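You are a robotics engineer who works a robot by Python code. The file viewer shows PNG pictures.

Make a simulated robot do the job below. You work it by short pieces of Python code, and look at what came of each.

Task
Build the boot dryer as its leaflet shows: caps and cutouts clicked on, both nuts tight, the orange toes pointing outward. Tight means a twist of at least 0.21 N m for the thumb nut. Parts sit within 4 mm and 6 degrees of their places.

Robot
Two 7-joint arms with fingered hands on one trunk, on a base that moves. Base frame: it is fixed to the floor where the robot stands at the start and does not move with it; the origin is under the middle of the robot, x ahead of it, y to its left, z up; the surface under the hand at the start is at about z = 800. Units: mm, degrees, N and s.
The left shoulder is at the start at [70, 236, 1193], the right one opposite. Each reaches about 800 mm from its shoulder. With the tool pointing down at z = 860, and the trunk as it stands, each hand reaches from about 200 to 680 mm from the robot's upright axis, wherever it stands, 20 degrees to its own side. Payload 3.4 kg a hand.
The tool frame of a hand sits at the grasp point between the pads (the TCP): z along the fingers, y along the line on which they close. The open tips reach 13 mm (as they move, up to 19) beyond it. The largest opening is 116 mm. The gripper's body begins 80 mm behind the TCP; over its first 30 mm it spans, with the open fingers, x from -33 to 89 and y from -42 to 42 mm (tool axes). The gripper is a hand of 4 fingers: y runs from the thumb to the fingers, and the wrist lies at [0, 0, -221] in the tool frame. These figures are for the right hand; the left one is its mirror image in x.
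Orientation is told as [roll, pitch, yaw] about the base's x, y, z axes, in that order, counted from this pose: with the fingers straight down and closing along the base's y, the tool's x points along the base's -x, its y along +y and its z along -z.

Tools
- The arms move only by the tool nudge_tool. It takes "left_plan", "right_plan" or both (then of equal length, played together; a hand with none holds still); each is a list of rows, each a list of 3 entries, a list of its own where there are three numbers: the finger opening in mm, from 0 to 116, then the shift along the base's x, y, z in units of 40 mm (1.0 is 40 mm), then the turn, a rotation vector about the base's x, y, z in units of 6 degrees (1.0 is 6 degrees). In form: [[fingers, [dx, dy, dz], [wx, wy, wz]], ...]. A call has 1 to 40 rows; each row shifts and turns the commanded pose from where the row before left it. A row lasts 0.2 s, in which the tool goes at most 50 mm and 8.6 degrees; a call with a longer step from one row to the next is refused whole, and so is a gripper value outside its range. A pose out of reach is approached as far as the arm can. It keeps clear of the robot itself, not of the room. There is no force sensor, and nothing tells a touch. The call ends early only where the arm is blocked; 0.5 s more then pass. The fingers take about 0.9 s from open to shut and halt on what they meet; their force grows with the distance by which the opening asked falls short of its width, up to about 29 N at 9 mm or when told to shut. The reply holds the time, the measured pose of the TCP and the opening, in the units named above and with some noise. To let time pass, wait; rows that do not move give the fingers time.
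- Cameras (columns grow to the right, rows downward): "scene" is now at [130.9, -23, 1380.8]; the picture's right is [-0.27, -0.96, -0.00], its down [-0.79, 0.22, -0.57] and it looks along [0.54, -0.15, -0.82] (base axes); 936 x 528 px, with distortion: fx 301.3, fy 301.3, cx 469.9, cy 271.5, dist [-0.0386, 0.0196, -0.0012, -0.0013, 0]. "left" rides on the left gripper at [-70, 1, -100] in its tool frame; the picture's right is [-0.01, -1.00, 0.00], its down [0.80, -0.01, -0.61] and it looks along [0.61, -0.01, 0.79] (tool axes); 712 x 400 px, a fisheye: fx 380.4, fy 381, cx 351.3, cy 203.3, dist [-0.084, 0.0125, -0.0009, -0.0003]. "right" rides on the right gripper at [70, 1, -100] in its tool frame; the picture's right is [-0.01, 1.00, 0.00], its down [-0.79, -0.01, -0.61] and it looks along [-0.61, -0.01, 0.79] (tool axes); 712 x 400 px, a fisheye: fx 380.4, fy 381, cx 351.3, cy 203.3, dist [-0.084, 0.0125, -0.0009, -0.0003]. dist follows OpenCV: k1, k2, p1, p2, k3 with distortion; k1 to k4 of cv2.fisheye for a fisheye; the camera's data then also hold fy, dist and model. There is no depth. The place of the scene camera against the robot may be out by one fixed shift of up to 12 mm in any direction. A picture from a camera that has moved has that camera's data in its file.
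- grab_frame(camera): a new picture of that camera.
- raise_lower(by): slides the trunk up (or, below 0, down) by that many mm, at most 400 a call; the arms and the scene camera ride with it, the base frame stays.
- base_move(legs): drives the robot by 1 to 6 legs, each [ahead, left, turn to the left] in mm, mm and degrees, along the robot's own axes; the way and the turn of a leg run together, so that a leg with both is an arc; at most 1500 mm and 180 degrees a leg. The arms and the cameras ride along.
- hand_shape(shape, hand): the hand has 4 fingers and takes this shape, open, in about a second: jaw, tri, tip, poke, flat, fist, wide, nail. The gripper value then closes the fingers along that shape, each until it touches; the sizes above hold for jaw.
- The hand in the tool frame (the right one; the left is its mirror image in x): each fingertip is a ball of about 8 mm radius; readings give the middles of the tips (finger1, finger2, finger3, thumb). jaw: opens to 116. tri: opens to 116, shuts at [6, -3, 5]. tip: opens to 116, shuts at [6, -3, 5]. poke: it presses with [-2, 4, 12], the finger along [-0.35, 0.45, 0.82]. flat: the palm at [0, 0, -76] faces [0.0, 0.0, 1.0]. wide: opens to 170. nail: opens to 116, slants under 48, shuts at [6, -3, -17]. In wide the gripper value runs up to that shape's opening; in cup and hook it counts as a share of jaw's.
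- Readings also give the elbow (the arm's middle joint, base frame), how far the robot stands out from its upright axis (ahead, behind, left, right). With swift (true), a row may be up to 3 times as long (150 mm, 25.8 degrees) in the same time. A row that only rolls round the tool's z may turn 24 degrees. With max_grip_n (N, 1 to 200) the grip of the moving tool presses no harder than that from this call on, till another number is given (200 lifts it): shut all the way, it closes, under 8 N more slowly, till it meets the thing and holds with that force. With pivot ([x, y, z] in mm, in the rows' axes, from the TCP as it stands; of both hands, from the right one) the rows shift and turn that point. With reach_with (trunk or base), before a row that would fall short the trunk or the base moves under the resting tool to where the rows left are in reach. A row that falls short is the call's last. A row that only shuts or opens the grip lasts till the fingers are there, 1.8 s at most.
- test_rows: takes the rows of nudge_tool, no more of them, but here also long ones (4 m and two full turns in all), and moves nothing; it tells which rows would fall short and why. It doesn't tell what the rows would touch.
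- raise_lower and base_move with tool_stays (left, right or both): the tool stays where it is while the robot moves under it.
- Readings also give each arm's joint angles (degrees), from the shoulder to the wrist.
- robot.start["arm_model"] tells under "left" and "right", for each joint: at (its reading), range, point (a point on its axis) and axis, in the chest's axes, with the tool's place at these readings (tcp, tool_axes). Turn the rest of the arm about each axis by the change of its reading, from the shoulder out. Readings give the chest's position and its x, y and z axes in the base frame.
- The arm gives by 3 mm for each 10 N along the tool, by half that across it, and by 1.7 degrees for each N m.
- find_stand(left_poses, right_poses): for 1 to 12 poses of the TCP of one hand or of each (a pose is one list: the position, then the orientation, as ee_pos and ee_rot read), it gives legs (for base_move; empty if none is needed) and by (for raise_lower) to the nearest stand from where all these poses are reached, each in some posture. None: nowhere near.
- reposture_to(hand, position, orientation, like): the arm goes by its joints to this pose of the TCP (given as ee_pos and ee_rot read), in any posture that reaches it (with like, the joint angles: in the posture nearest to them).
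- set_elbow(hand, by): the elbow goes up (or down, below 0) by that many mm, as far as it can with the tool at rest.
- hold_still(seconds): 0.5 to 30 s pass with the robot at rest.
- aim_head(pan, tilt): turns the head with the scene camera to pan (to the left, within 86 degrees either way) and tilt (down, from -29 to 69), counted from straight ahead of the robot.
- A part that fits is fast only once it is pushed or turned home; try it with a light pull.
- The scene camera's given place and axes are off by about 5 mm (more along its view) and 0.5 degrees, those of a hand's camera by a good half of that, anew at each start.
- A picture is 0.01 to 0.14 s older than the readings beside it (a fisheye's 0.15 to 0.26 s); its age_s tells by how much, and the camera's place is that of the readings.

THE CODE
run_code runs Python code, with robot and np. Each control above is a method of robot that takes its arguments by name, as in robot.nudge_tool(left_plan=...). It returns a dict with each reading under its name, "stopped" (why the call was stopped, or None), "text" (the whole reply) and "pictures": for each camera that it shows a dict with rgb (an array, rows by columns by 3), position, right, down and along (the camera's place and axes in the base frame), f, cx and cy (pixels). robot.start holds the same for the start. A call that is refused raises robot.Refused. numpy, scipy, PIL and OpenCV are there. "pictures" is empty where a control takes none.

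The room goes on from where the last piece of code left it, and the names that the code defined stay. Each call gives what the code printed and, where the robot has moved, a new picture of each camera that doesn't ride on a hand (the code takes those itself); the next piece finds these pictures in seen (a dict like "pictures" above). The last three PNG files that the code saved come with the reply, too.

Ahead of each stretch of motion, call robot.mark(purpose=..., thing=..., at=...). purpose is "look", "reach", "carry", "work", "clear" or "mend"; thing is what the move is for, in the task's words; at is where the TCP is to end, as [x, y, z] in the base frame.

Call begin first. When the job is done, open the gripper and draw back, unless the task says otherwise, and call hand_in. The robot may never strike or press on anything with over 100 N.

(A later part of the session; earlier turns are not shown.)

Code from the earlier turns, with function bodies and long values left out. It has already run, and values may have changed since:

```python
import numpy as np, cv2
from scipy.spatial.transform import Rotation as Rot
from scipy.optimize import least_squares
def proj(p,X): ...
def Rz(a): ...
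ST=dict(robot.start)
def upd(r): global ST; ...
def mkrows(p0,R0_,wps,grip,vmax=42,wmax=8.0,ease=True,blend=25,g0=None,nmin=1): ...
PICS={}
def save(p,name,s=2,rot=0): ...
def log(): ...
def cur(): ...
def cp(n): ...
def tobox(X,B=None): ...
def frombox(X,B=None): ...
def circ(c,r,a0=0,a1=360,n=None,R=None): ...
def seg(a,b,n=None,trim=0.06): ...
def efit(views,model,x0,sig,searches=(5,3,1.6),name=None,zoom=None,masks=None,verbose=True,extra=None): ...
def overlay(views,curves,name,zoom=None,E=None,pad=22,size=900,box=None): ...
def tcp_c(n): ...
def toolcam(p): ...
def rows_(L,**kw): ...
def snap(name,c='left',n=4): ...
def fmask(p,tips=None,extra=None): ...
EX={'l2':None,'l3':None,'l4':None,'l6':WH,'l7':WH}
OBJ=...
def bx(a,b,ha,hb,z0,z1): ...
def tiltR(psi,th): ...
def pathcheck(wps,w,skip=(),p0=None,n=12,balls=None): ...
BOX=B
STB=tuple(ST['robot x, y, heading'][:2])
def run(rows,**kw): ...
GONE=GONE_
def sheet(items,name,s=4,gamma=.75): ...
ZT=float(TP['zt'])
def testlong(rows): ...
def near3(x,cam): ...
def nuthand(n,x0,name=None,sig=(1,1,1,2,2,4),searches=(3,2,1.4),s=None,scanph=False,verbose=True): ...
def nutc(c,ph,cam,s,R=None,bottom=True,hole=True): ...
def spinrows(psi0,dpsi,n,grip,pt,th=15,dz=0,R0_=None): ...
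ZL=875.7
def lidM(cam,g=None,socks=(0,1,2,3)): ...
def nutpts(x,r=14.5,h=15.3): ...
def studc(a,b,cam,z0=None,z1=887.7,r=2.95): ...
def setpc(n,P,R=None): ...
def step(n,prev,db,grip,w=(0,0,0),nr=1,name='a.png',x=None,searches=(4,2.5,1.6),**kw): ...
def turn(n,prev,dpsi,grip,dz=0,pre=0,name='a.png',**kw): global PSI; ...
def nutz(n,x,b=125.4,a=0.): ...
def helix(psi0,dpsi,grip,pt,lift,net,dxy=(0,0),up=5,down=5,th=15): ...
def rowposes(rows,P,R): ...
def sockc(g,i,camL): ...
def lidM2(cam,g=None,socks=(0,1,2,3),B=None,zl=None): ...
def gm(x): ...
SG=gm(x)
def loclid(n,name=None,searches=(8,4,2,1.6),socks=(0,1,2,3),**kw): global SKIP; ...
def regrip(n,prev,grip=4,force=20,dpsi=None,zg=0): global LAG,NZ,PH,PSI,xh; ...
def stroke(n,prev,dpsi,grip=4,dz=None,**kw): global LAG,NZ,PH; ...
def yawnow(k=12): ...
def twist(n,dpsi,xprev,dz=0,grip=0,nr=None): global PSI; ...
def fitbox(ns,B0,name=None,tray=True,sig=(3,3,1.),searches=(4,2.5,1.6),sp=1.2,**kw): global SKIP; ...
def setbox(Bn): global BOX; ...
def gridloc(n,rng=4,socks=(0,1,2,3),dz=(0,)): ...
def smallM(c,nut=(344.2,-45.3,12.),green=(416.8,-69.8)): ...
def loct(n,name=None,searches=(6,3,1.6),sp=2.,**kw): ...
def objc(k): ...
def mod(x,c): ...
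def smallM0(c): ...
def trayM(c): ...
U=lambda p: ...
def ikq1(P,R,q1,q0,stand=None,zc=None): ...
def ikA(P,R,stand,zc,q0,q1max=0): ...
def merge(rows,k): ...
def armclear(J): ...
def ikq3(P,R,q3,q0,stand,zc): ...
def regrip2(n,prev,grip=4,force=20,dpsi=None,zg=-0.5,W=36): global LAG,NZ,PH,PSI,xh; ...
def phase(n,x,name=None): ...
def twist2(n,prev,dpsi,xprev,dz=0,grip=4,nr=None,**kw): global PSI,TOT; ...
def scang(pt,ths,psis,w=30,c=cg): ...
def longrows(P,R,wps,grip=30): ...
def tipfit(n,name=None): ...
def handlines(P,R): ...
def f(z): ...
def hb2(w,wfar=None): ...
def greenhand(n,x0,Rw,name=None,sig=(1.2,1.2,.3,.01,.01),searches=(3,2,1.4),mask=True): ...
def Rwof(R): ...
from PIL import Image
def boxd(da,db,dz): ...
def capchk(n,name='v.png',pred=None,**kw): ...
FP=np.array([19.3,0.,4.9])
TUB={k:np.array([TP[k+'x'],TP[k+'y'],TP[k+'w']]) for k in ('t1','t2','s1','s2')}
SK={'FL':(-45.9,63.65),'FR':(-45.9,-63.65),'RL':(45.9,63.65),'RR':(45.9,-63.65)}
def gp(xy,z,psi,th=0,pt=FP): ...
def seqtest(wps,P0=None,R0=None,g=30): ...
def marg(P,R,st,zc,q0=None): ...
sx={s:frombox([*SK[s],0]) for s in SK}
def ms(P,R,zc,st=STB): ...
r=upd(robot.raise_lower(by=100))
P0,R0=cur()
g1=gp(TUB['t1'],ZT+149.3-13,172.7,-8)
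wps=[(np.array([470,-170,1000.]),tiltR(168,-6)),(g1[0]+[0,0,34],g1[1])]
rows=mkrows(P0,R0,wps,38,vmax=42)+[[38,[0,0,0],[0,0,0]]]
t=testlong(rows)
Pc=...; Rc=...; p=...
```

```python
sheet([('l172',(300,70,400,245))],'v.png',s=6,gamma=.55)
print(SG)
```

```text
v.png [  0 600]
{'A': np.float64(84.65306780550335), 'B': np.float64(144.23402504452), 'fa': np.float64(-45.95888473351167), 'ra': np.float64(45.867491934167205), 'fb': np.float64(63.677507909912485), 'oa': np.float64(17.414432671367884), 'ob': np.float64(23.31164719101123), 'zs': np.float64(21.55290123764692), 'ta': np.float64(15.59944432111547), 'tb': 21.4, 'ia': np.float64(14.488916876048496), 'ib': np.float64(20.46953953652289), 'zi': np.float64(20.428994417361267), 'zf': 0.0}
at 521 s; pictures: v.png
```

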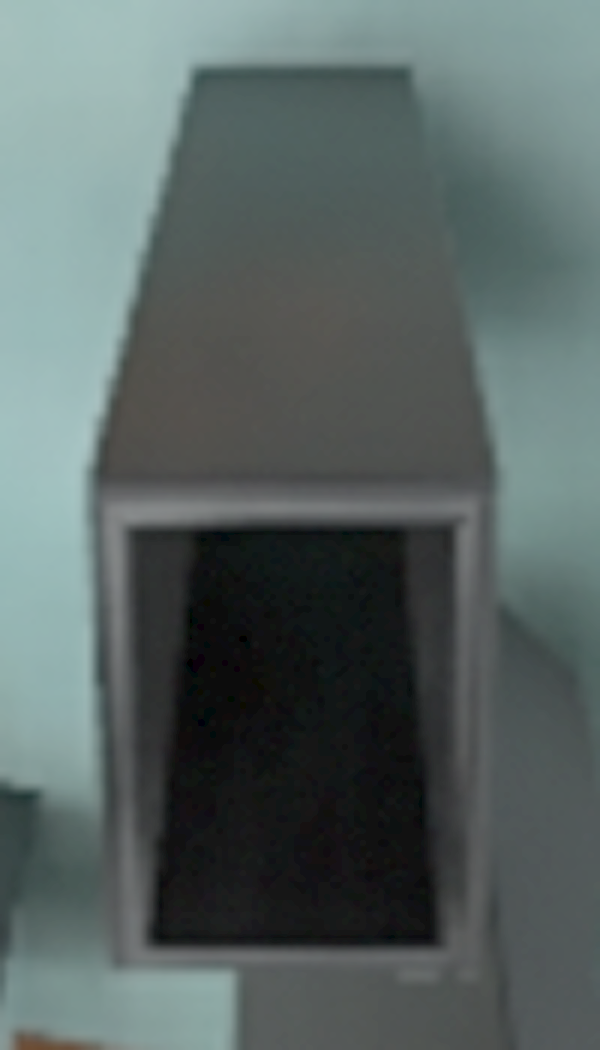

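```python
def tubec(s,cam=None,bottom=True):
    "s: hx (along tool x), hy, H, wall ; tube frame, origin at the bottom middle"
    hx,hy,H,w=s; ix,iy=hx-w,hy-w; C=[]
    if bottom: C.append(seg([-hx,-hy,0],[-hx,hy,0],n=12,trim=.1))
    for g in (1,-1):
        C+= [seg([-hx,g*hy,0],[-hx,g*hy,H-3],n=30,trim=.03), seg([-ix,g*iy,H],[ix,g*iy,H],n=14,trim=.1), seg([g*ix,-iy,H],[g*ix,iy,H],n=12,trim=.12), seg([-hx,g*hy,H-2.5],[hx,g*hy,H-2.5],n=10,trim=.1)]
    return C
def tubew(x,s): return [c@Rz(x[2]).T+[x[0],x[1],ZT] for c in tubec(s)]
q=cp('l172'); m=fmask(PICS['l172'])
x=efit(q,lambda x,k:tubew(x[:3],x[3:]),[*TUB['t1'],19.6,13.7,149.3,2.4],[1.5,1.5,1.5,.5,.5,1.5,.5],searches=(3,2,1.4),name='v.png',masks=[m])
```

```text
fit [ 457.48 -104.2    -6.87   19.61   13.87  147.23    2.61] n 119 med|r| 0.11 inl 0.96
at 521 s; pictures: v.png
```

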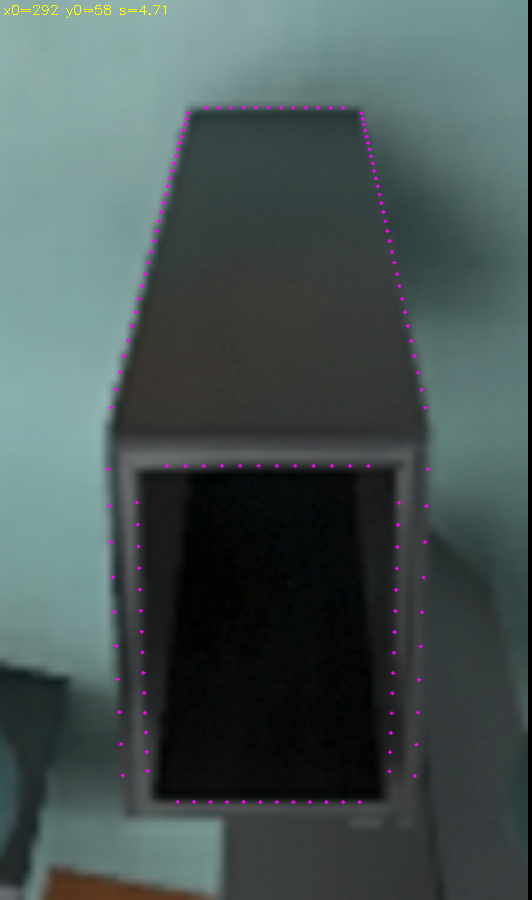

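```python
TS=np.array([19.61,13.85,147.3,2.6]); TUB['t1']=x[:3].copy()
def relmove(Pc,Rc,Pt,Rt,g,fr=(.45,.4,.15),lat=None,zero=1,**kw):
    "move by the difference of a localised pose and a target; sideways part first"
    d=np.array(Pt)-Pc; w=Rot.from_matrix(Rt@Rc.T).as_rotvec(degrees=True); lat=lat or ((.7,.3)+(0,)*(len(fr)-2) if len(fr)>1 else (1,))
    L=[(g,d*[l,l,f],w*l,1) for f,l in zip(fr,lat)]+([(g,[0,0,0],[0,0,0],zero)] if zero else []); print('d',d,'w',w); return rows_(L,**kw)
def tubehand(n,s,x0,Rw,name='v.png',sig=(1.5,1.5,1.,2,2,2),searches=(4,2.5,1.4),bottom=True):
    "x: top middle in the tool frame, rotation vector about the tube's axes"
    q=toolcam(PICS[n]); m=cv2.erode(fmask(PICS[n]),np.ones((5,5),np.uint8)); C=[c-[0,0,s[2]] for c in tubec(s,bottom=bottom)]
    def mod(x,k=0): R=Rw@Rot.from_rotvec(x[3:6],degrees=True).as_matrix(); return [c@R.T+x[:3] for c in C]
    x=efit(q,mod,x0,sig,searches=searches,name=name,masks=[m]); R=Rw@Rot.from_rotvec(x[3:6],degrees=True).as_matrix()
    print(' pinch-level middle',x[:3]+R[:,2]*(4.9-x[2])/R[2,2],'bottom',x[:3]-R[:,2]*s[2]); return x,R
g1=gp(TUB['t1'],ZT+147.3-12.5,TUB['t1'][2]+180,-8)
relmove(Pc,Rc,g1[0],g1[1],38)
p=snap('l173'); Rw=Rwof(cur()[1]); xt,Rt_=tubehand('l173',TS,np.r_[FP+Rw[:,2]*12.5,0,0,0],Rw); print(ST['left_fingertips'])
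```

```text
d [  0.77   0.19 -37.6 ] w [0.16 0.23 0.8 ]
t 522.1 stop None |pos [439.3, -102.7, 947.8] rot [0.2, -7.9, 173.2] w 38.2 
  q [-59.1, 10.9, 62.2, 133.6, -121.2, 103.4, 123.6] elb [220.1, 72.0, 1147.6] chest [-20.0, -179.4, 1295.1]
  cam tcp [ 438.43 -101.41  949.5 ] [  0.22  -7.92 173.12]
fit [18.34 -0.47 -8.06 -0.01  0.13  0.04] n 122 med|r| 0.13 inl 0.95
 pinch-level middle [20.12 -0.51  4.9 ] bottom [ 38.32  -1.   137.88]
[[-18.8, 27.0, 4.9], [19.5, 27.2, 4.8], [18.8, -26.6, 5.4], [-19.5, -27.0, 3.3]]
at 522 s; pictures: scene, v.png
```

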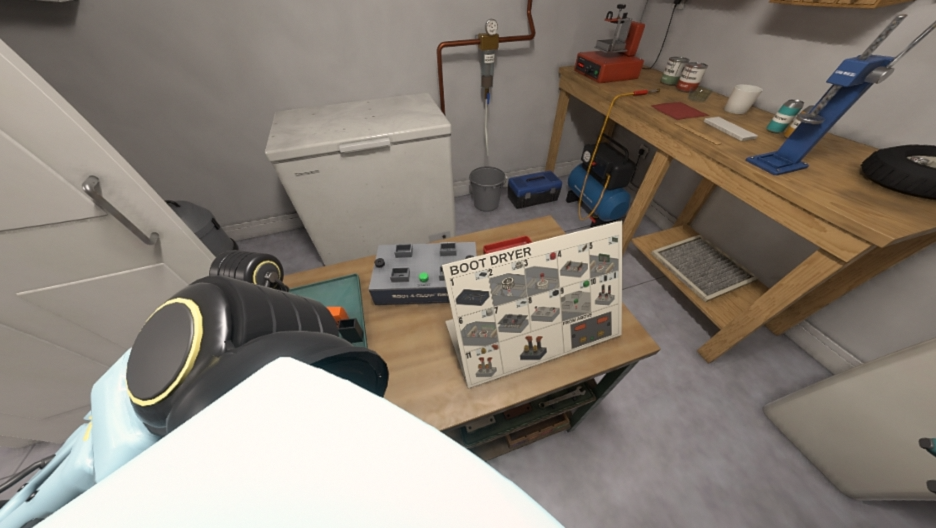

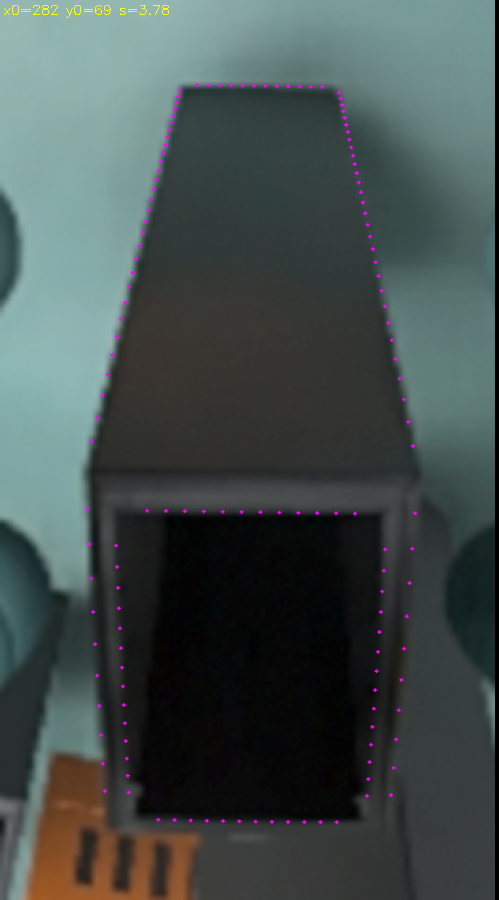

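```python
R=cur()[1]; d=R@np.array([.6,-.5,0]); d[2]=0
rows_([(32,d,[0,0,0],1),(19,[0,0,0],[0,0,0],1),(19,[0,0,0],[0,0,0],3)],max_grip_n=9)
p=snap('l174'); xt,Rt_=tubehand('l174',TS,xt+[-.6,.5,0,0,0,0],Rw); print(ST['left_fingertips'])
```

```text
t 524.1 stop None |pos [439.8, -102.8, 947.7] rot [0.2, -7.8, 173.2] w 21.6 
  q [-59.1, 11.0, 62.1, 133.4, -121.4, 103.3, 123.5] elb [218.5, 69.5, 1149.5] chest [-19.8, -179.3, 1295.1]
  cam tcp [ 439.56 -102.21  947.66] [  0.21  -7.97 173.21]
fit [ 17.55   0.57 -10.09   1.     0.12  -0.2 ] n 80 med|r| 0.22 inl 0.85
 pinch-level middle [19.6   0.25  4.9 ] bottom [ 37.56  -2.56 135.81]
[[-18.9, 5.8, -0.5], [18.5, 20.3, 4.3], [19.2, -18.4, 3.7], [-18.8, -12.3, 2.8]]
at 524 s; pictures: scene, v.png
```

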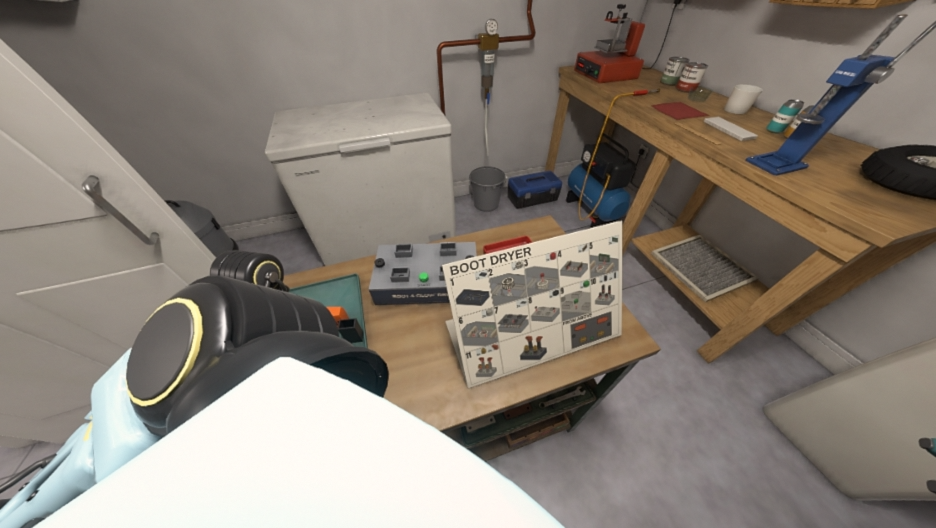

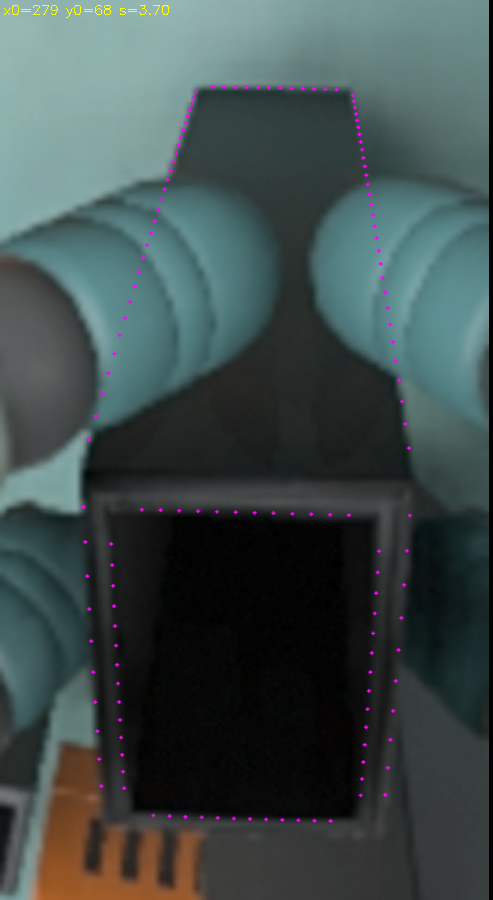

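```python
GONE.add('t1'); OBJ.pop('t1',None)
def partballs(xtop,R,s,r=5):
    pts=[]
    for z in np.arange(0,s[2]+1,s[2]/14):
        for a in np.linspace(-s[0]+r,s[0]-r,4):
            for b in np.linspace(-s[1]+r,s[1]-r,3): pts.append(np.r_[xtop+R@[a,b,-min(z,s[2]-r)],r*1.4])
    return np.array(pts)
TB=np.vstack([hb2(24),partballs(xt[:3],Rt_,TS)])
P0,R0=cur(); P0=g1[0]+[0.6,0,-.4]
wps=[(P0+[0,0,32],R0),gp([482,-220],1022,152,-8),gp([595,-305],1056,108,-8),gp(sx['RL'],897.2+12+133,64.35,-8)]
print(pathcheck(wps,24,p0=(P0+[0,0,8],R0),balls=TB,skip=('floor',),n=25))
for a,b in zip(wps[:-1],wps[1:]): print(pathcheck([b],24,p0=a,balls=TB,skip=('floor',),n=25))
rows=[[19,[0,0,5/40],[0,0,0]]]+mkrows(P0+[0,0,5],R0,wps,19,vmax=32,wmax=7.5)+[[19,[0,0,0],[0,0,0]]]
t=testlong(rows); print(len(rows),t)
```

```text
([('sRL', 10.6), ('box', 32.3), ('sFL', 63.2)], array([ 712., -362., 1050.]))
([('s1', 24.4), ('rim', 63.2), ('t2', 72.8)], array([ 460., -189., 1019.]))
([('sFL', 24.5), ('box', 44.7), ('gcap', 63.4)], array([ 584., -284., 1062.]))
([('sRL', 10.6), ('box', 32.3), ('sFL', 63.2)], array([ 712., -362., 1050.]))
20 every row is in reach
left fingertips at the last pose, as now bent (base frame): [[716.0, -343.0, 1052.0], [688.0, -370.0, 1042.0], [723.0, -387.0, 1042.0], [733.0, -350.0, 1050.0]]
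at 524 s; pictures: scene
```

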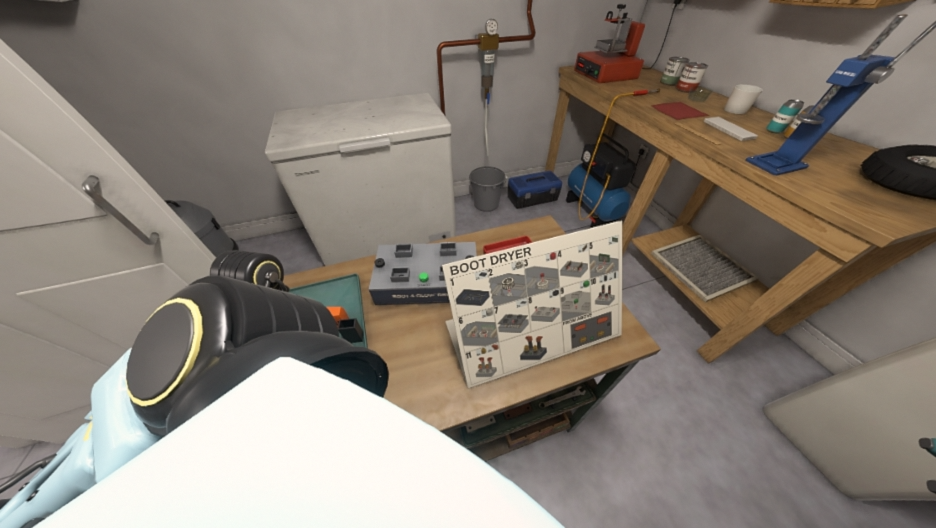

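```python
robot.mark(purpose='carry',thing='tall tube',at=[712,-362,1017])
run(rows); p=snap('l175'); print(ST['left_fingertips'])
xt,Rt_=tubehand('l175',TS,xt,Rw,name='v2.png',sig=(1.5,1.5,1.5,3,3,3))
def tubepts(xt,R,s,e=1.): return np.array([xt[:3]+R@[a*(s[0]+e),b*(s[1]+e),z] for a in (1,-1) for b in (1,-1) for z in (e,-s[2]-e)])
EX['l175']=tubepts(xt,Rt_,TS)
Pc,Rc=loclid('l175','v.png'); save(p,'v3.png')
def tubebox(Pc,Rc,xt,R,s):
    Rb=Rz(BOX[3]).T@Rc@R; print('bottom',tobox(Pc+Rc@(xt[:3]-R[:,2]*s[2])),'top',tobox(Pc+Rc@xt[:3]),'axis',np.degrees(Rb[:2,2]),'yaw',np.degrees(np.arctan2(Rb[1,0],Rb[0,0])))
tubebox(Pc,Rc,xt,Rt_,TS)
```

```text
t 529.2 stop None |pos [715.1, -363.0, 1050.0] rot [-0.2, -8.2, 64.3] w 22.0 
  q [-53.1, 110.2, 30.4, 61.9, -74.9, 78.5, 28.4] elb [494.2, -173.0, 1335.9] chest [-17.7, -180.0, 1292.9]
  rows 20 cam tcp [ 714.53 -362.26 1049.89] [-0.18 -8.25 64.34]
[[-18.9, 5.8, -0.5], [18.5, 20.3, 4.3], [19.2, -18.4, 3.7], [-19.7, -11.7, 1.0]]
fit [ 17.48   0.5  -10.35   0.1    0.76  -0.09] n 73 med|r| 0.22 inl 0.85
 pinch-level middle [19.4   0.42  4.9 ] bottom [ 35.85  -0.3  135.79]
l175 [-1.92 -2.8   0.54  0.05 -0.07  0.03] n 123 med 0.19
  tcp in box [  45.99   84.68 1048.01] [-0.14 -8.3  64.27]
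bottom [ 46.6   68.8  908.46] top [  45.44   65.89 1055.73] axis [-0.45 -1.13] yaw -90.21372767651538
at 529 s; pictures: scene, v2.png, v.png, v3.png
```

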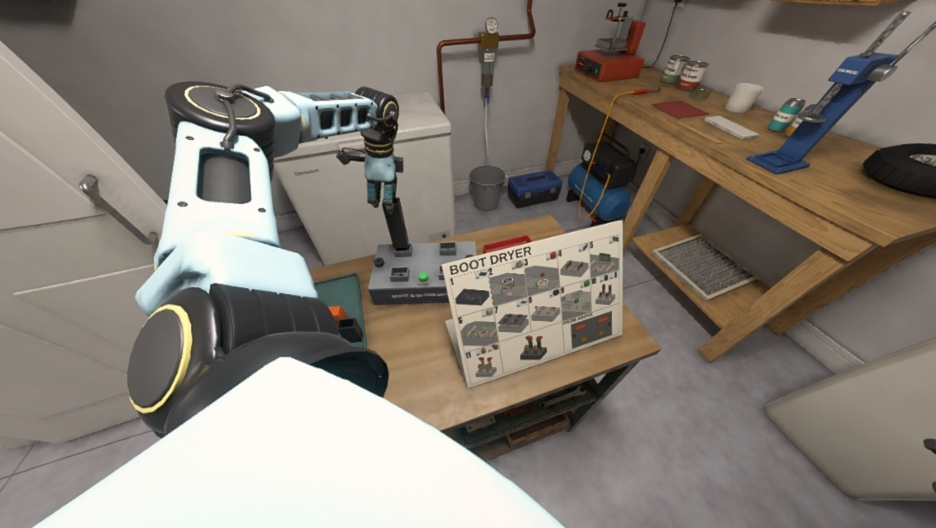

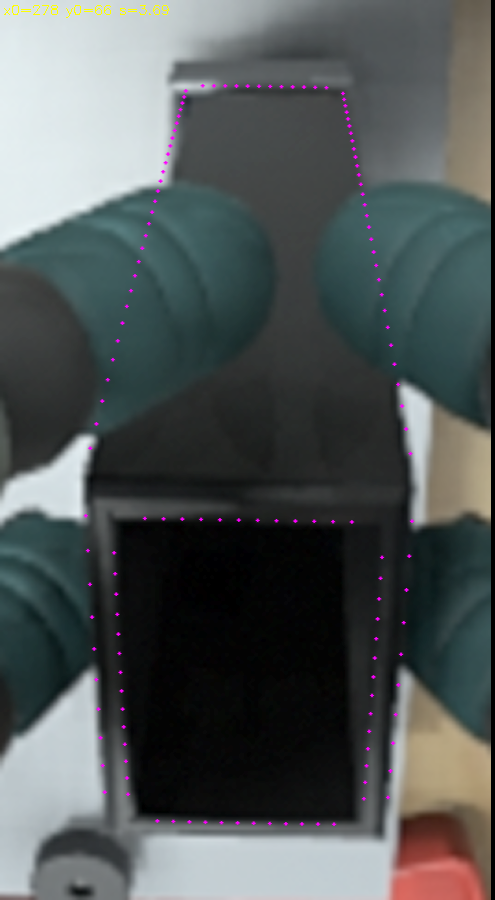

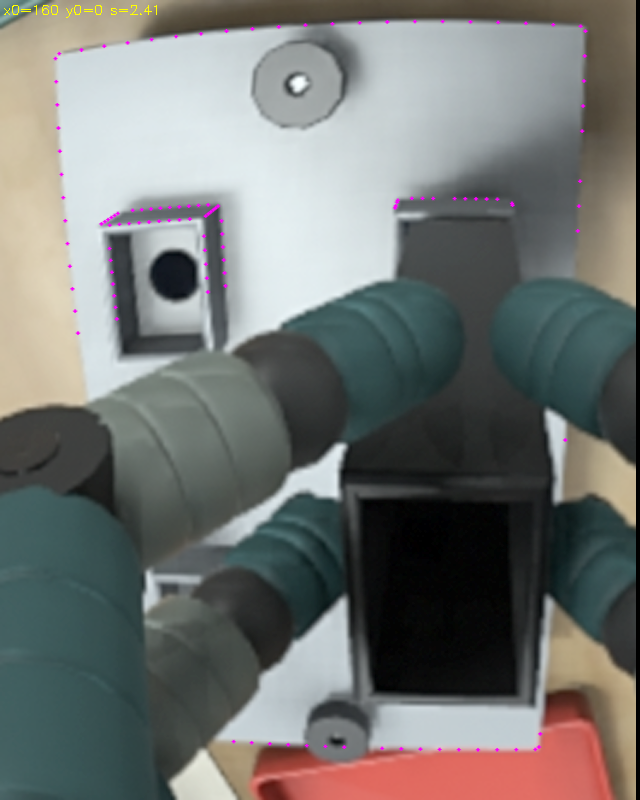

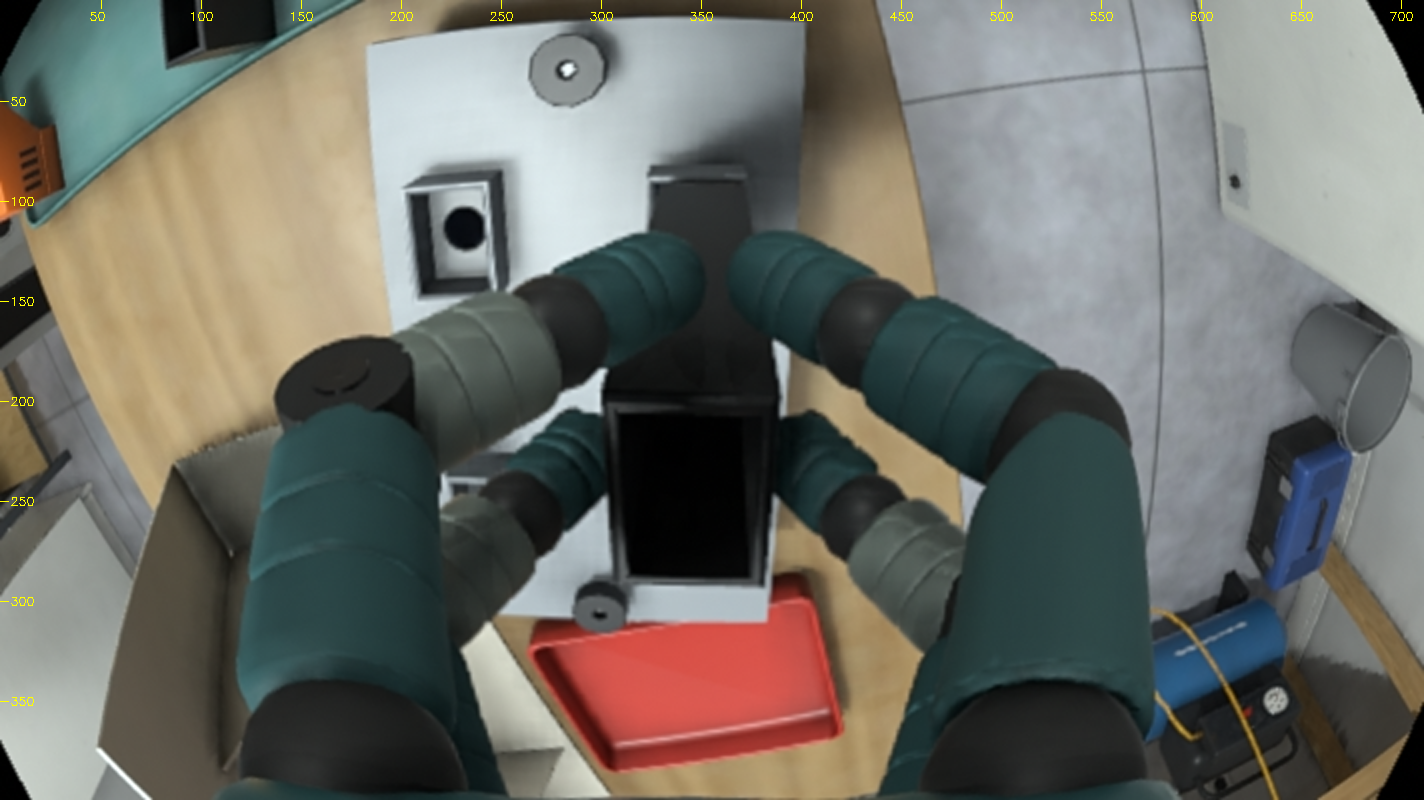

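```python
def tubehand(n,s,x0,Rw,name='v.png',sig=(1.5,1.5,1.,2,2,2),searches=(4,2.5,1.4),bottom=True,box=None):
    q=toolcam(PICS[n]); m=cv2.erode(fmask(PICS[n]),np.ones((3,3),np.uint8)); C=[c-[0,0,s[2]] for c in tubec(s,bottom=bottom)]
    def pts(x): R=Rw@Rot.from_rotvec(x[3:6],degrees=True).as_matrix(); return [c@R.T+x[:3] for c in C]
    x0=np.array(x0,float); Cs=pts(x0); R=Rw@Rot.from_rotvec(x0[3:6],degrees=True).as_matrix(); pol=[]
    for i,c in enumerate(Cs):
        U=proj(q,c); T=U[-1]-U[0]; N=np.array([-T[1],T[0]]); j=(i-1)%4 if bottom else i%4
        inner=proj(q,x0[:3]-R[:,2]*(s[2]/2 if (j==0 or (bottom and i==0)) else 0)-R[:,0]*(s[0] if (j==0 or (bottom and i==0)) else 0))[0]
        pol.append(0 if j==3 and not (bottom and i==0) else -np.sign((inner-U.mean(0))@N))
    x=efit(q,lambda x,k:list(zip(pts(x),pol)),x0,sig,searches=searches,masks=[m]); R=Rw@Rot.from_rotvec(x[3:6],degrees=True).as_matrix()
    if name: overlay([q],[pts(x)],name,box=box)
    print(' pinch-level middle',x[:3]+R[:,2]*(4.9-x[2])/R[2,2],'bottom',x[:3]-R[:,2]*s[2]); return x,R
xt,Rt_=tubehand('l175',TS,xt+[0,0,0,0,-.6,0],Rw,name='v2.png',sig=(1.5,1.5,1.5,3,3,3),box=(315,75,385,125))
tubebox(Pc,Rc,xt,Rt_,TS)
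```

```text
fit [ 17.47   0.44 -10.36  -0.62   0.75  -0.34] n 69 med|r| 0.22 inl 0.87
 pinch-level middle [19.39  0.55  4.9 ] bottom [ 35.85   1.47 135.79]
bottom [ 44.83  68.8  908.47] top [  45.5    65.9  1055.74] axis [ 0.26 -1.13] yaw -90.47159278310747
at 529 s; pictures: v2.png
```

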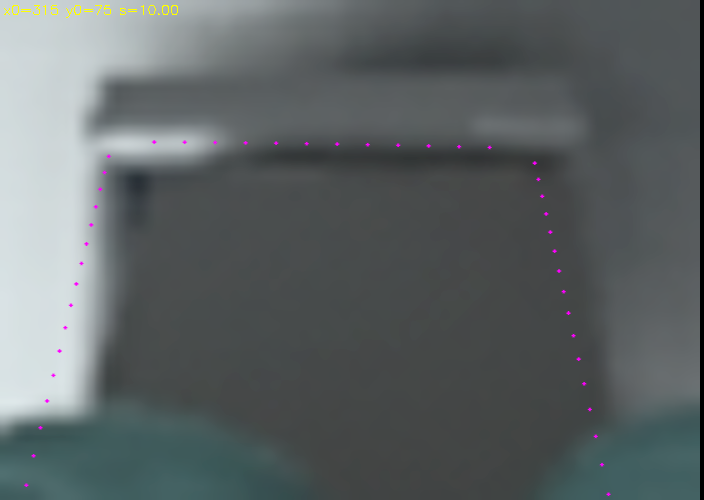

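```python
def zoomc(items,name,s=10,lo=None,hi=None):
    ims=[]
    for n,box in items:
        im=cv2.resize(PICS[n]['rgb'][box[1]:box[3],box[0]:box[2]],None,fx=s,fy=s,interpolation=cv2.INTER_CUBIC).astype(float)
        a=np.percentile(im,1) if lo is None else lo; b=np.percentile(im,75) if hi is None else hi
        im=(255*np.clip((im-a)/(b-a),0,1)).astype(np.uint8)
        for u in range((box[0]//10+1)*10,box[2],10): cv2.line(im,(int((u-box[0]+.5)*s),0),(int((u-box[0]+.5)*s),10),(255,0,0)); cv2.putText(im,str(u),(int((u-box[0]+.5)*s)-12,22),0,.4,(255,0,0))
        for v in range((box[1]//10+1)*10,box[3],10): cv2.line(im,(0,int((v-box[1]+.5)*s)),(10,int((v-box[1]+.5)*s)),(255,0,0)); cv2.putText(im,str(v),(12,int((v-box[1]+.5)*s)+4),0,.4,(255,0,0))
        ims.append(im)
    h=max(i.shape[0] for i in ims); Image.fromarray(np.hstack([np.pad(i,((0,h-i.shape[0]),(0,4),(0,0))) for i in ims])).save(name)
zoomc([('l174',(315,75,390,125)),('l175',(315,75,390,125))],'v.png',s=11,lo=45,hi=125)
```

```text
at 529 s; pictures: v.png
```

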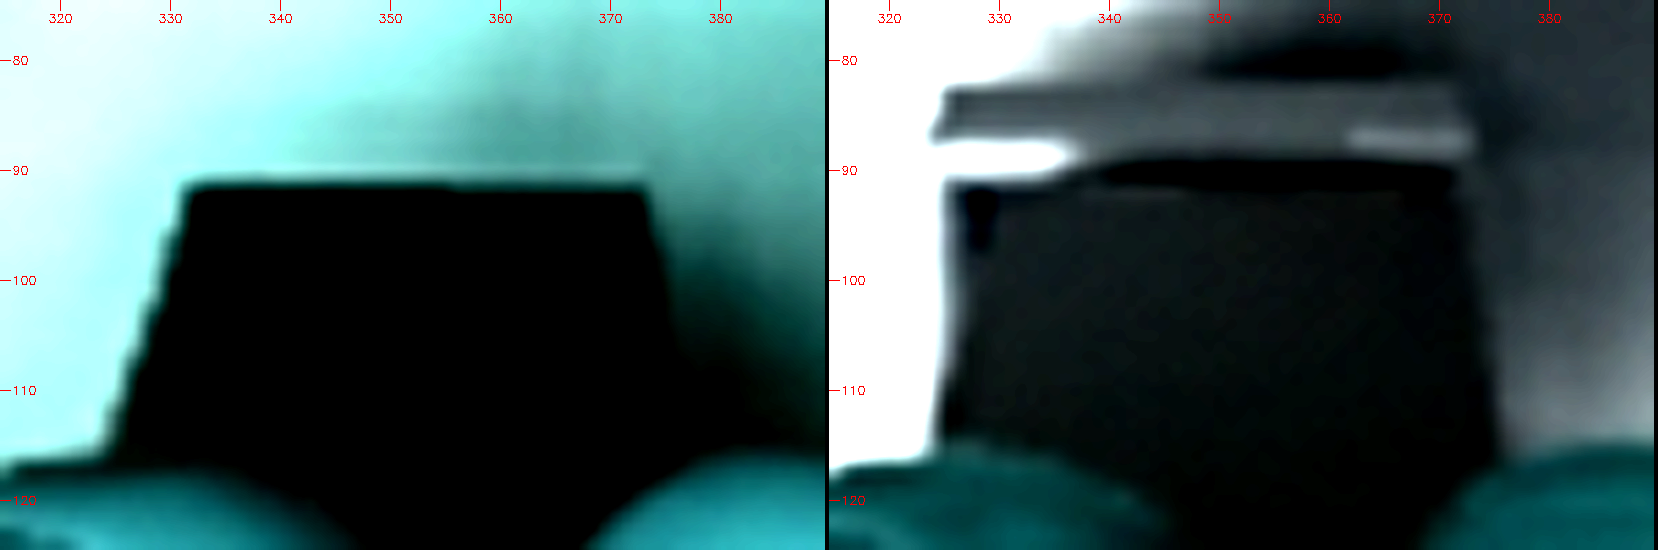

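```python
def footfix(n,xt,Rw,s,uvL,uvR):
    "refit the tilt from hand-read corners of the near lower edge"
    q=toolcam(PICS[n])
    def f(w):
        R=Rw@Rot.from_rotvec([w[0],w[1],xt[5]],degrees=True).as_matrix(); U=proj(q,np.array([xt[:3]+R@[-s[0],g*s[1],-s[2]] for g in (1,-1)])); return U.mean(0)-(np.array(uvL)+uvR)/2
    w=least_squares(f,xt[3:5]).x; x=np.r_[xt[:3],w,xt[5]]; R=Rw@Rot.from_rotvec(x[3:],degrees=True).as_matrix(); print('bottom in hand',x[:3]-R[:,2]*s[2]); return x,R
xt,Rt_=footfix('l175',xt,Rw,TS,(330,91.4),(371.7,91.5)); tubebox(Pc,Rc,xt,Rt_,TS)
def target(xt,Rp,s,ab,zb,yawbox):
    "TCP pose that puts the part upright with its foot at ab, zb"
    R=Rz(BOX[3]+yawbox)@Rp.T; return frombox([ab[0],ab[1],zb])-R@(xt[:3]-Rp[:,2]*s[2]),R
Pt,Rt=target(xt,Rt_,TS,SK['RL'],900.7,-90)
relmove(Pc,Rc,Pt,Rt,19,fr=(.5,.5),lat=(.75,.25))
n='l176'; p=snap(n); EX[n]=tubepts(xt,Rt_,TS); setpc(n,Pt); Pc,Rc=loclid(n,'v.png',searches=(4,2.5,1.6)); tubebox(Pc,Rc,xt,Rt_,TS)
zoomc([(n,(315,70,390,125))],'v2.png',s=14,lo=45,hi=160)
```

```text
bottom in hand [ 37.54  -1.3  135.56]
bottom [ 47.59  67.09 908.46] top [  45.5    65.9  1055.74] axis [-0.81 -0.47] yaw -90.4711101924281
d [-0.88 -2.14 -7.9 ] w [-0.07  0.93  0.47]
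t 530.0 stop None |pos [714.0, -364.2, 1041.3] rot [0.6, -7.6, 65.0] w 22.0 
  q [-53.8, 112.3, 26.8, 60.2, -70.0, 76.4, 27.5] elb [496.5, -180.5, 1341.6] chest [-17.7, -180.4, 1293.2]
  cam tcp [ 713.34 -362.6  1040.64] [ 0.61 -7.68 64.95]
l176 [-1.71 -1.07 -0.37  0.05 -0.08  0.09] n 131 med 0.21
  tcp in box [  45.24   82.78 1040.39] [ 0.64 -7.73 64.83]
bottom [ 45.19  63.82 901.01] top [  45.08   64.07 1048.31] axis [-0.04  0.1 ] yaw -89.80793958844649
at 530 s; pictures: scene, v.png, v2.png
```

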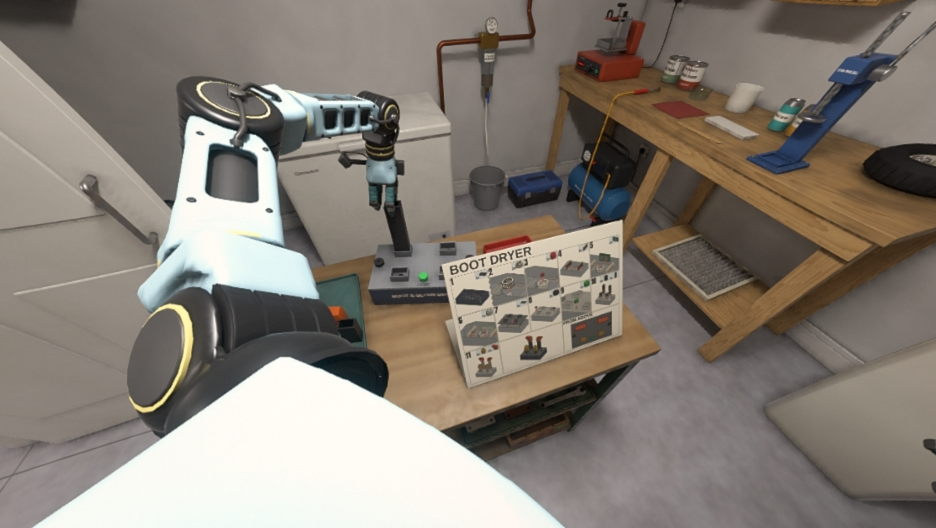

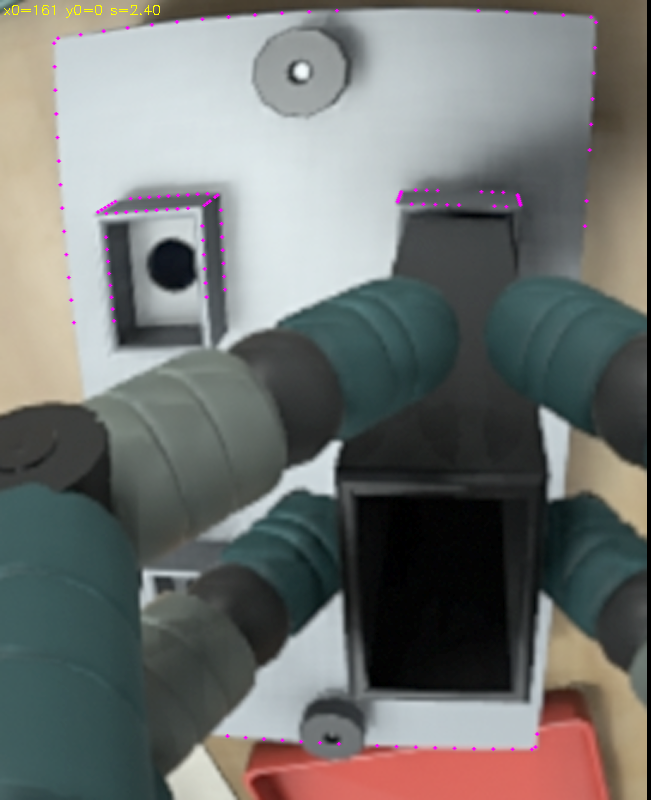

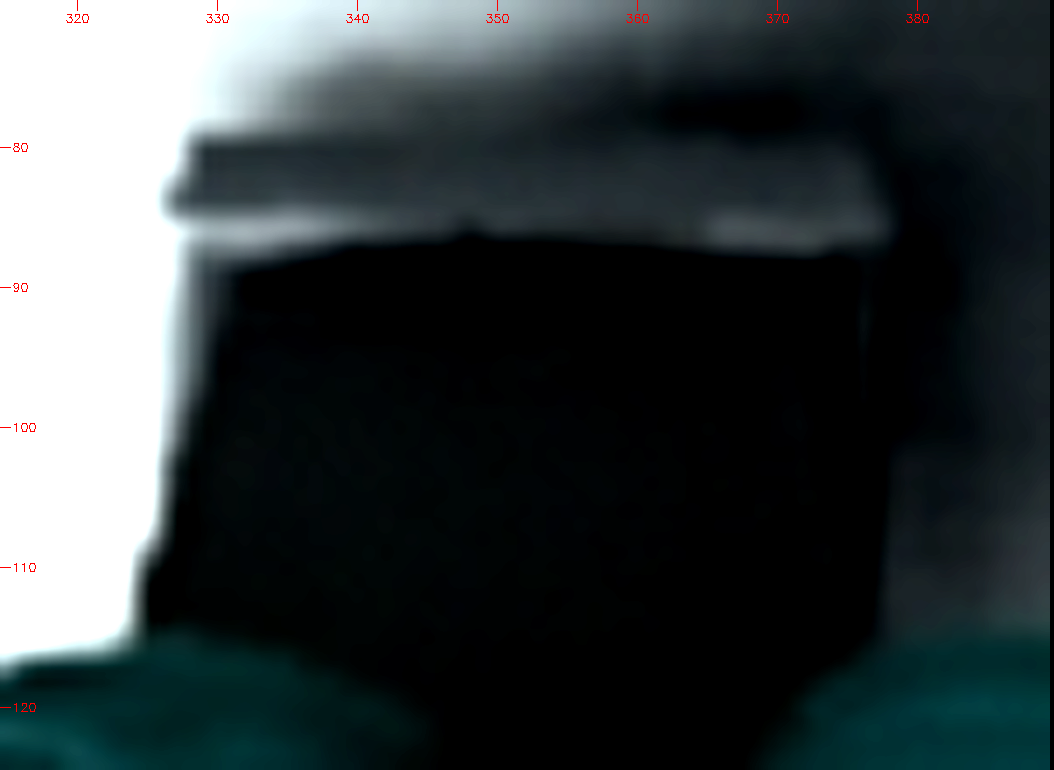

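```python
rows_([(19,boxd(.6,-.1,-3),[0,0,0],1),(19,[0,0,-8],[0,0,0],2),(19,[0,0,-12],[0,0,0],2),(19,[0,0,-4.3],[0,0,0],1),(19,[0,0,0],[0,0,0],1)])
n='l177'; p=snap(n); EX[n]=tubepts(xt,Rt_,TS); setpc(n,Pc+boxd(.6,0,-26)); Pc,Rc=loclid(n,'v.png',searches=(4,2.5,1.6)); print(ST['left_fingertips'])
x2,R2=tubehand(n,TS,xt,Rw,name='v2.png',sig=(1.5,1.5,1.5,.3,.3,2),bottom=False); tubebox(Pc,Rc,x2,R2,TS)
```

```text
t 532.1 stop None |pos [713.3, -366.3, 1017.3] rot [0.4, -7.5, 64.9] w 22.6 
  q [-58.0, 114.5, 24.2, 58.7, -65.2, 71.3, 26.4] elb [491.6, -188.2, 1342.0] chest [-20.8, -180.3, 1294.1]
  cam tcp [ 712.71 -364.24 1017.45] [ 0.5  -7.35 64.9 ]
l177 [-2.31 -2.06  0.13  0.13 -0.05  0.05] n 120 med 0.2
  tcp in box [  44.81   81.78 1016.2 ] [ 0.52 -7.49 64.83]
[[-18.7, 7.1, 0.5], [18.6, 19.6, 4.2], [19.2, -18.4, 3.7], [-19.7, -11.7, 1.0]]
fit [ 17.36  -0.21 -11.89  -0.05   1.6   -0.32] n 60 med|r| 0.17 inl 0.85
 pinch-level middle [19.22 -0.26  4.9 ] bottom [ 33.59  -0.65 134.52]
bottom [ 44.36  66.   878.45] top [  45.29   63.02 1025.72] axis [ 0.36 -1.16] yaw -89.81402205348695
at 532 s; pictures: scene, v.png, v2.png
```

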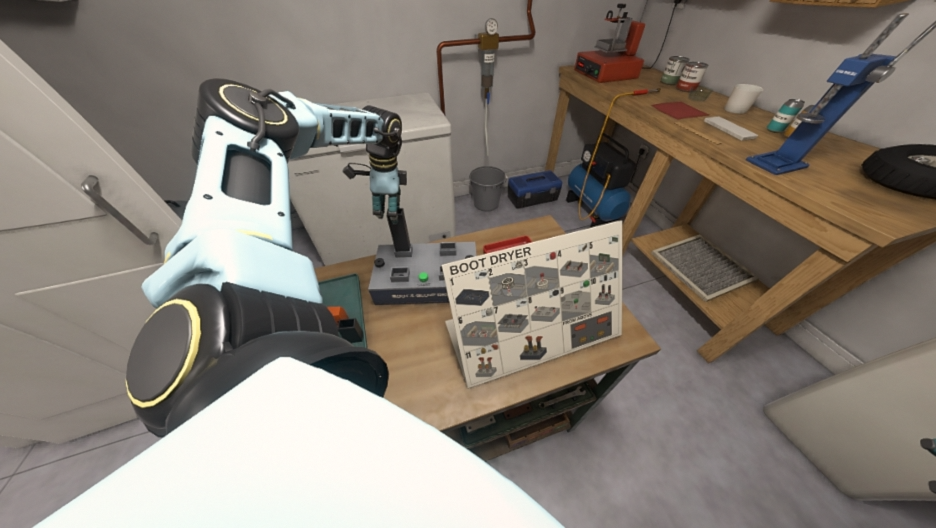

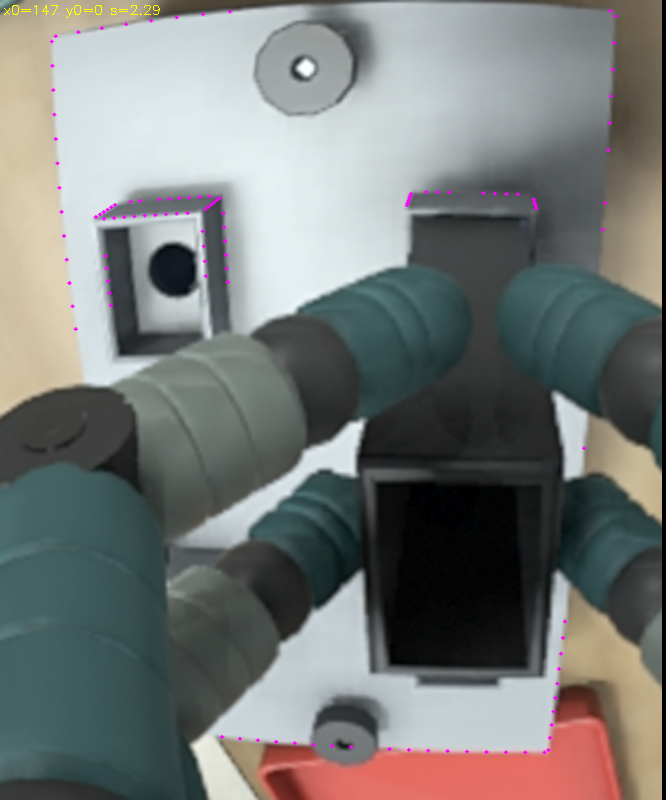

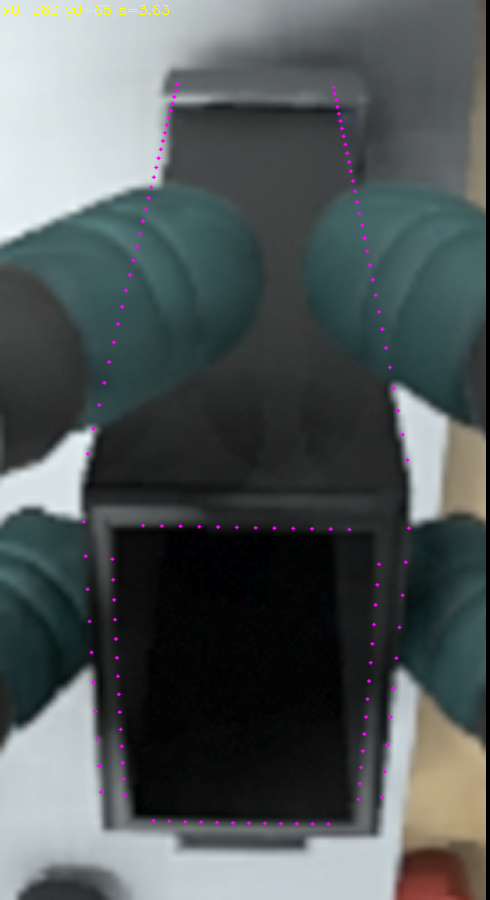

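```python
def floorc(x,k):
    a,b=SK['FL']; z=ZL+x[0]; ia,ib=x[1],x[2]
    C=[seg([a-ia,b-ib,z],[a-ia,b+ib,z],n=14,trim=.15),seg([a-ia,b-ib,z],[a+ia-4,b-ib,z],n=12,trim=.15),circ([a,b,z],x[3],n=24),
       seg([a-ia,b-ib,ZL+20.4],[a-ia,b+ib,ZL+20.4],n=14,trim=.15),seg([a-ia,b-ib,ZL+20.4],[a+ia,b-ib,ZL+20.4],n=14,trim=.15)]
    return [frombox(c) for c in C]
vs=[cp(n) for n in ('l175','l176','l177')]
xf_=efit(vs,floorc,[1.5,14.5,20.45,7.5],[3,.3,.3,1.5],searches=(3,2,1.4),name='v.png')
```

```text
fit [ 0.06 14.65 20.62  9.08] n 229 med|r| 0.14 inl 0.9
at 532 s; pictures: none, as the robot has not moved
```

```python
overlay(vs[1:],[floorc(xf_,0)]*2,'v.png',pad=10)
```

```text
at 532 s; pictures: v.png
```

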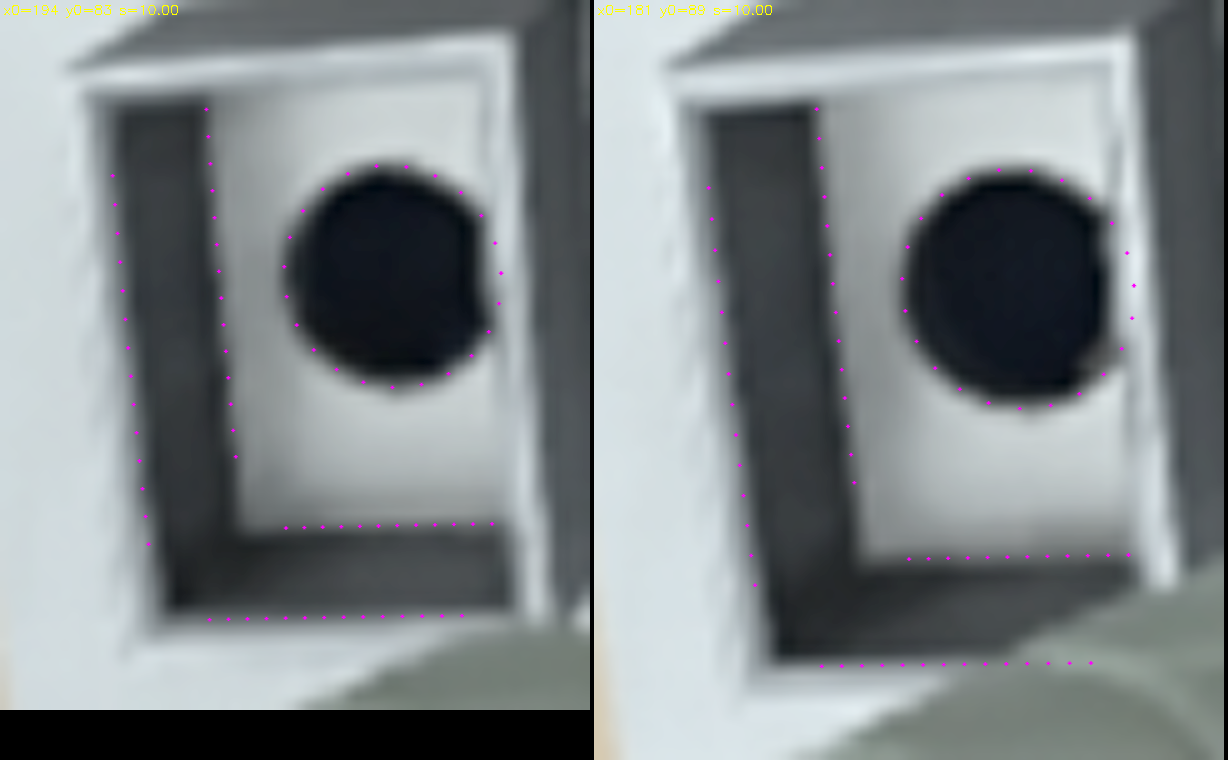

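```python
robot.mark(purpose='work',thing='tall tube',at=[713,-365,1014])
rows_([(12,boxd(.5,.5,0),[0,0,0],1),(12,[0,0,0],[0,0,0],2),(12,[0,0,-3.5],[0,0,0],2),(12,[0,0,0],[0,0,0],1)],max_grip_n=20)
n='l178'; p=snap(n); EX[n]=tubepts(x2,Rt_,TS); setpc(n,Pc+boxd(.5,.5,-1)); Pc,Rc=loclid(n,'v.png',searches=(4,2.5,1.6)); print(ST['left_fingertips'])
x3,R3=tubehand(n,TS,np.r_[x2[:3],xt[3:]],Rw,name='v2.png',sig=(1.5,1.5,1.5,.05,.05,2),bottom=False); tubebox(Pc,Rc,x3,R3,TS)
P7,R7=tcp_c('l177'); x2,R2=tubehand('l177',TS,np.r_[x2[:3],xt[3:]],Rw,name=None,sig=(1.5,1.5,1.5,.05,.05,2),bottom=False); tubebox(P7,R7,x2,R2,TS)
```

```text
t 538.4 stop None |pos [713.5, -365.6, 1015.7] rot [0.3, -7.4, 64.9] w 21.0 
  q [-58.3, 114.5, 24.3, 58.5, -65.0, 71.0, 26.2] elb [494.1, -190.0, 1335.8] chest [-21.6, -181.0, 1293.7]
  cam tcp [ 712.3  -363.39 1016.15] [ 0.33 -7.26 65.01]
l178 [-1.65 -1.53 -0.34  0.08 -0.08  0.09] n 114 med 0.21
  tcp in box [  44.69   82.05 1015.6 ] [ 0.36 -7.33 64.9 ]
[[-19.2, 1.9, -2.0], [18.3, 18.5, 2.5], [19.5, -18.8, 3.5], [-19.3, -9.3, -0.1]]
fit [ 17.56   0.05 -12.17   0.44   1.26   0.16] n 65 med|r| 0.2 inl 0.89
 pinch-level middle [19.56 -0.14  4.9 ] bottom [ 34.66  -1.62 134.13]
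bottom [ 45.62  64.8  878.14] top [  44.89   63.08 1025.43] axis [-0.28 -0.67] yaw -89.27579010598488
fit [ 18.22  -0.23 -10.85   0.47   0.11  -0.16] n 55 med|r| 0.25 inl 0.84
 pinch-level middle [20.38 -0.42  4.9 ] bottom [ 38.23  -1.98 135.07]
bottom [ 45.74  61.47 877.29] top [  45.31   62.3  1024.58] axis [-0.17  0.32] yaw -89.64187366906587
at 542 s; pictures: scene, v.png, v2.png
```

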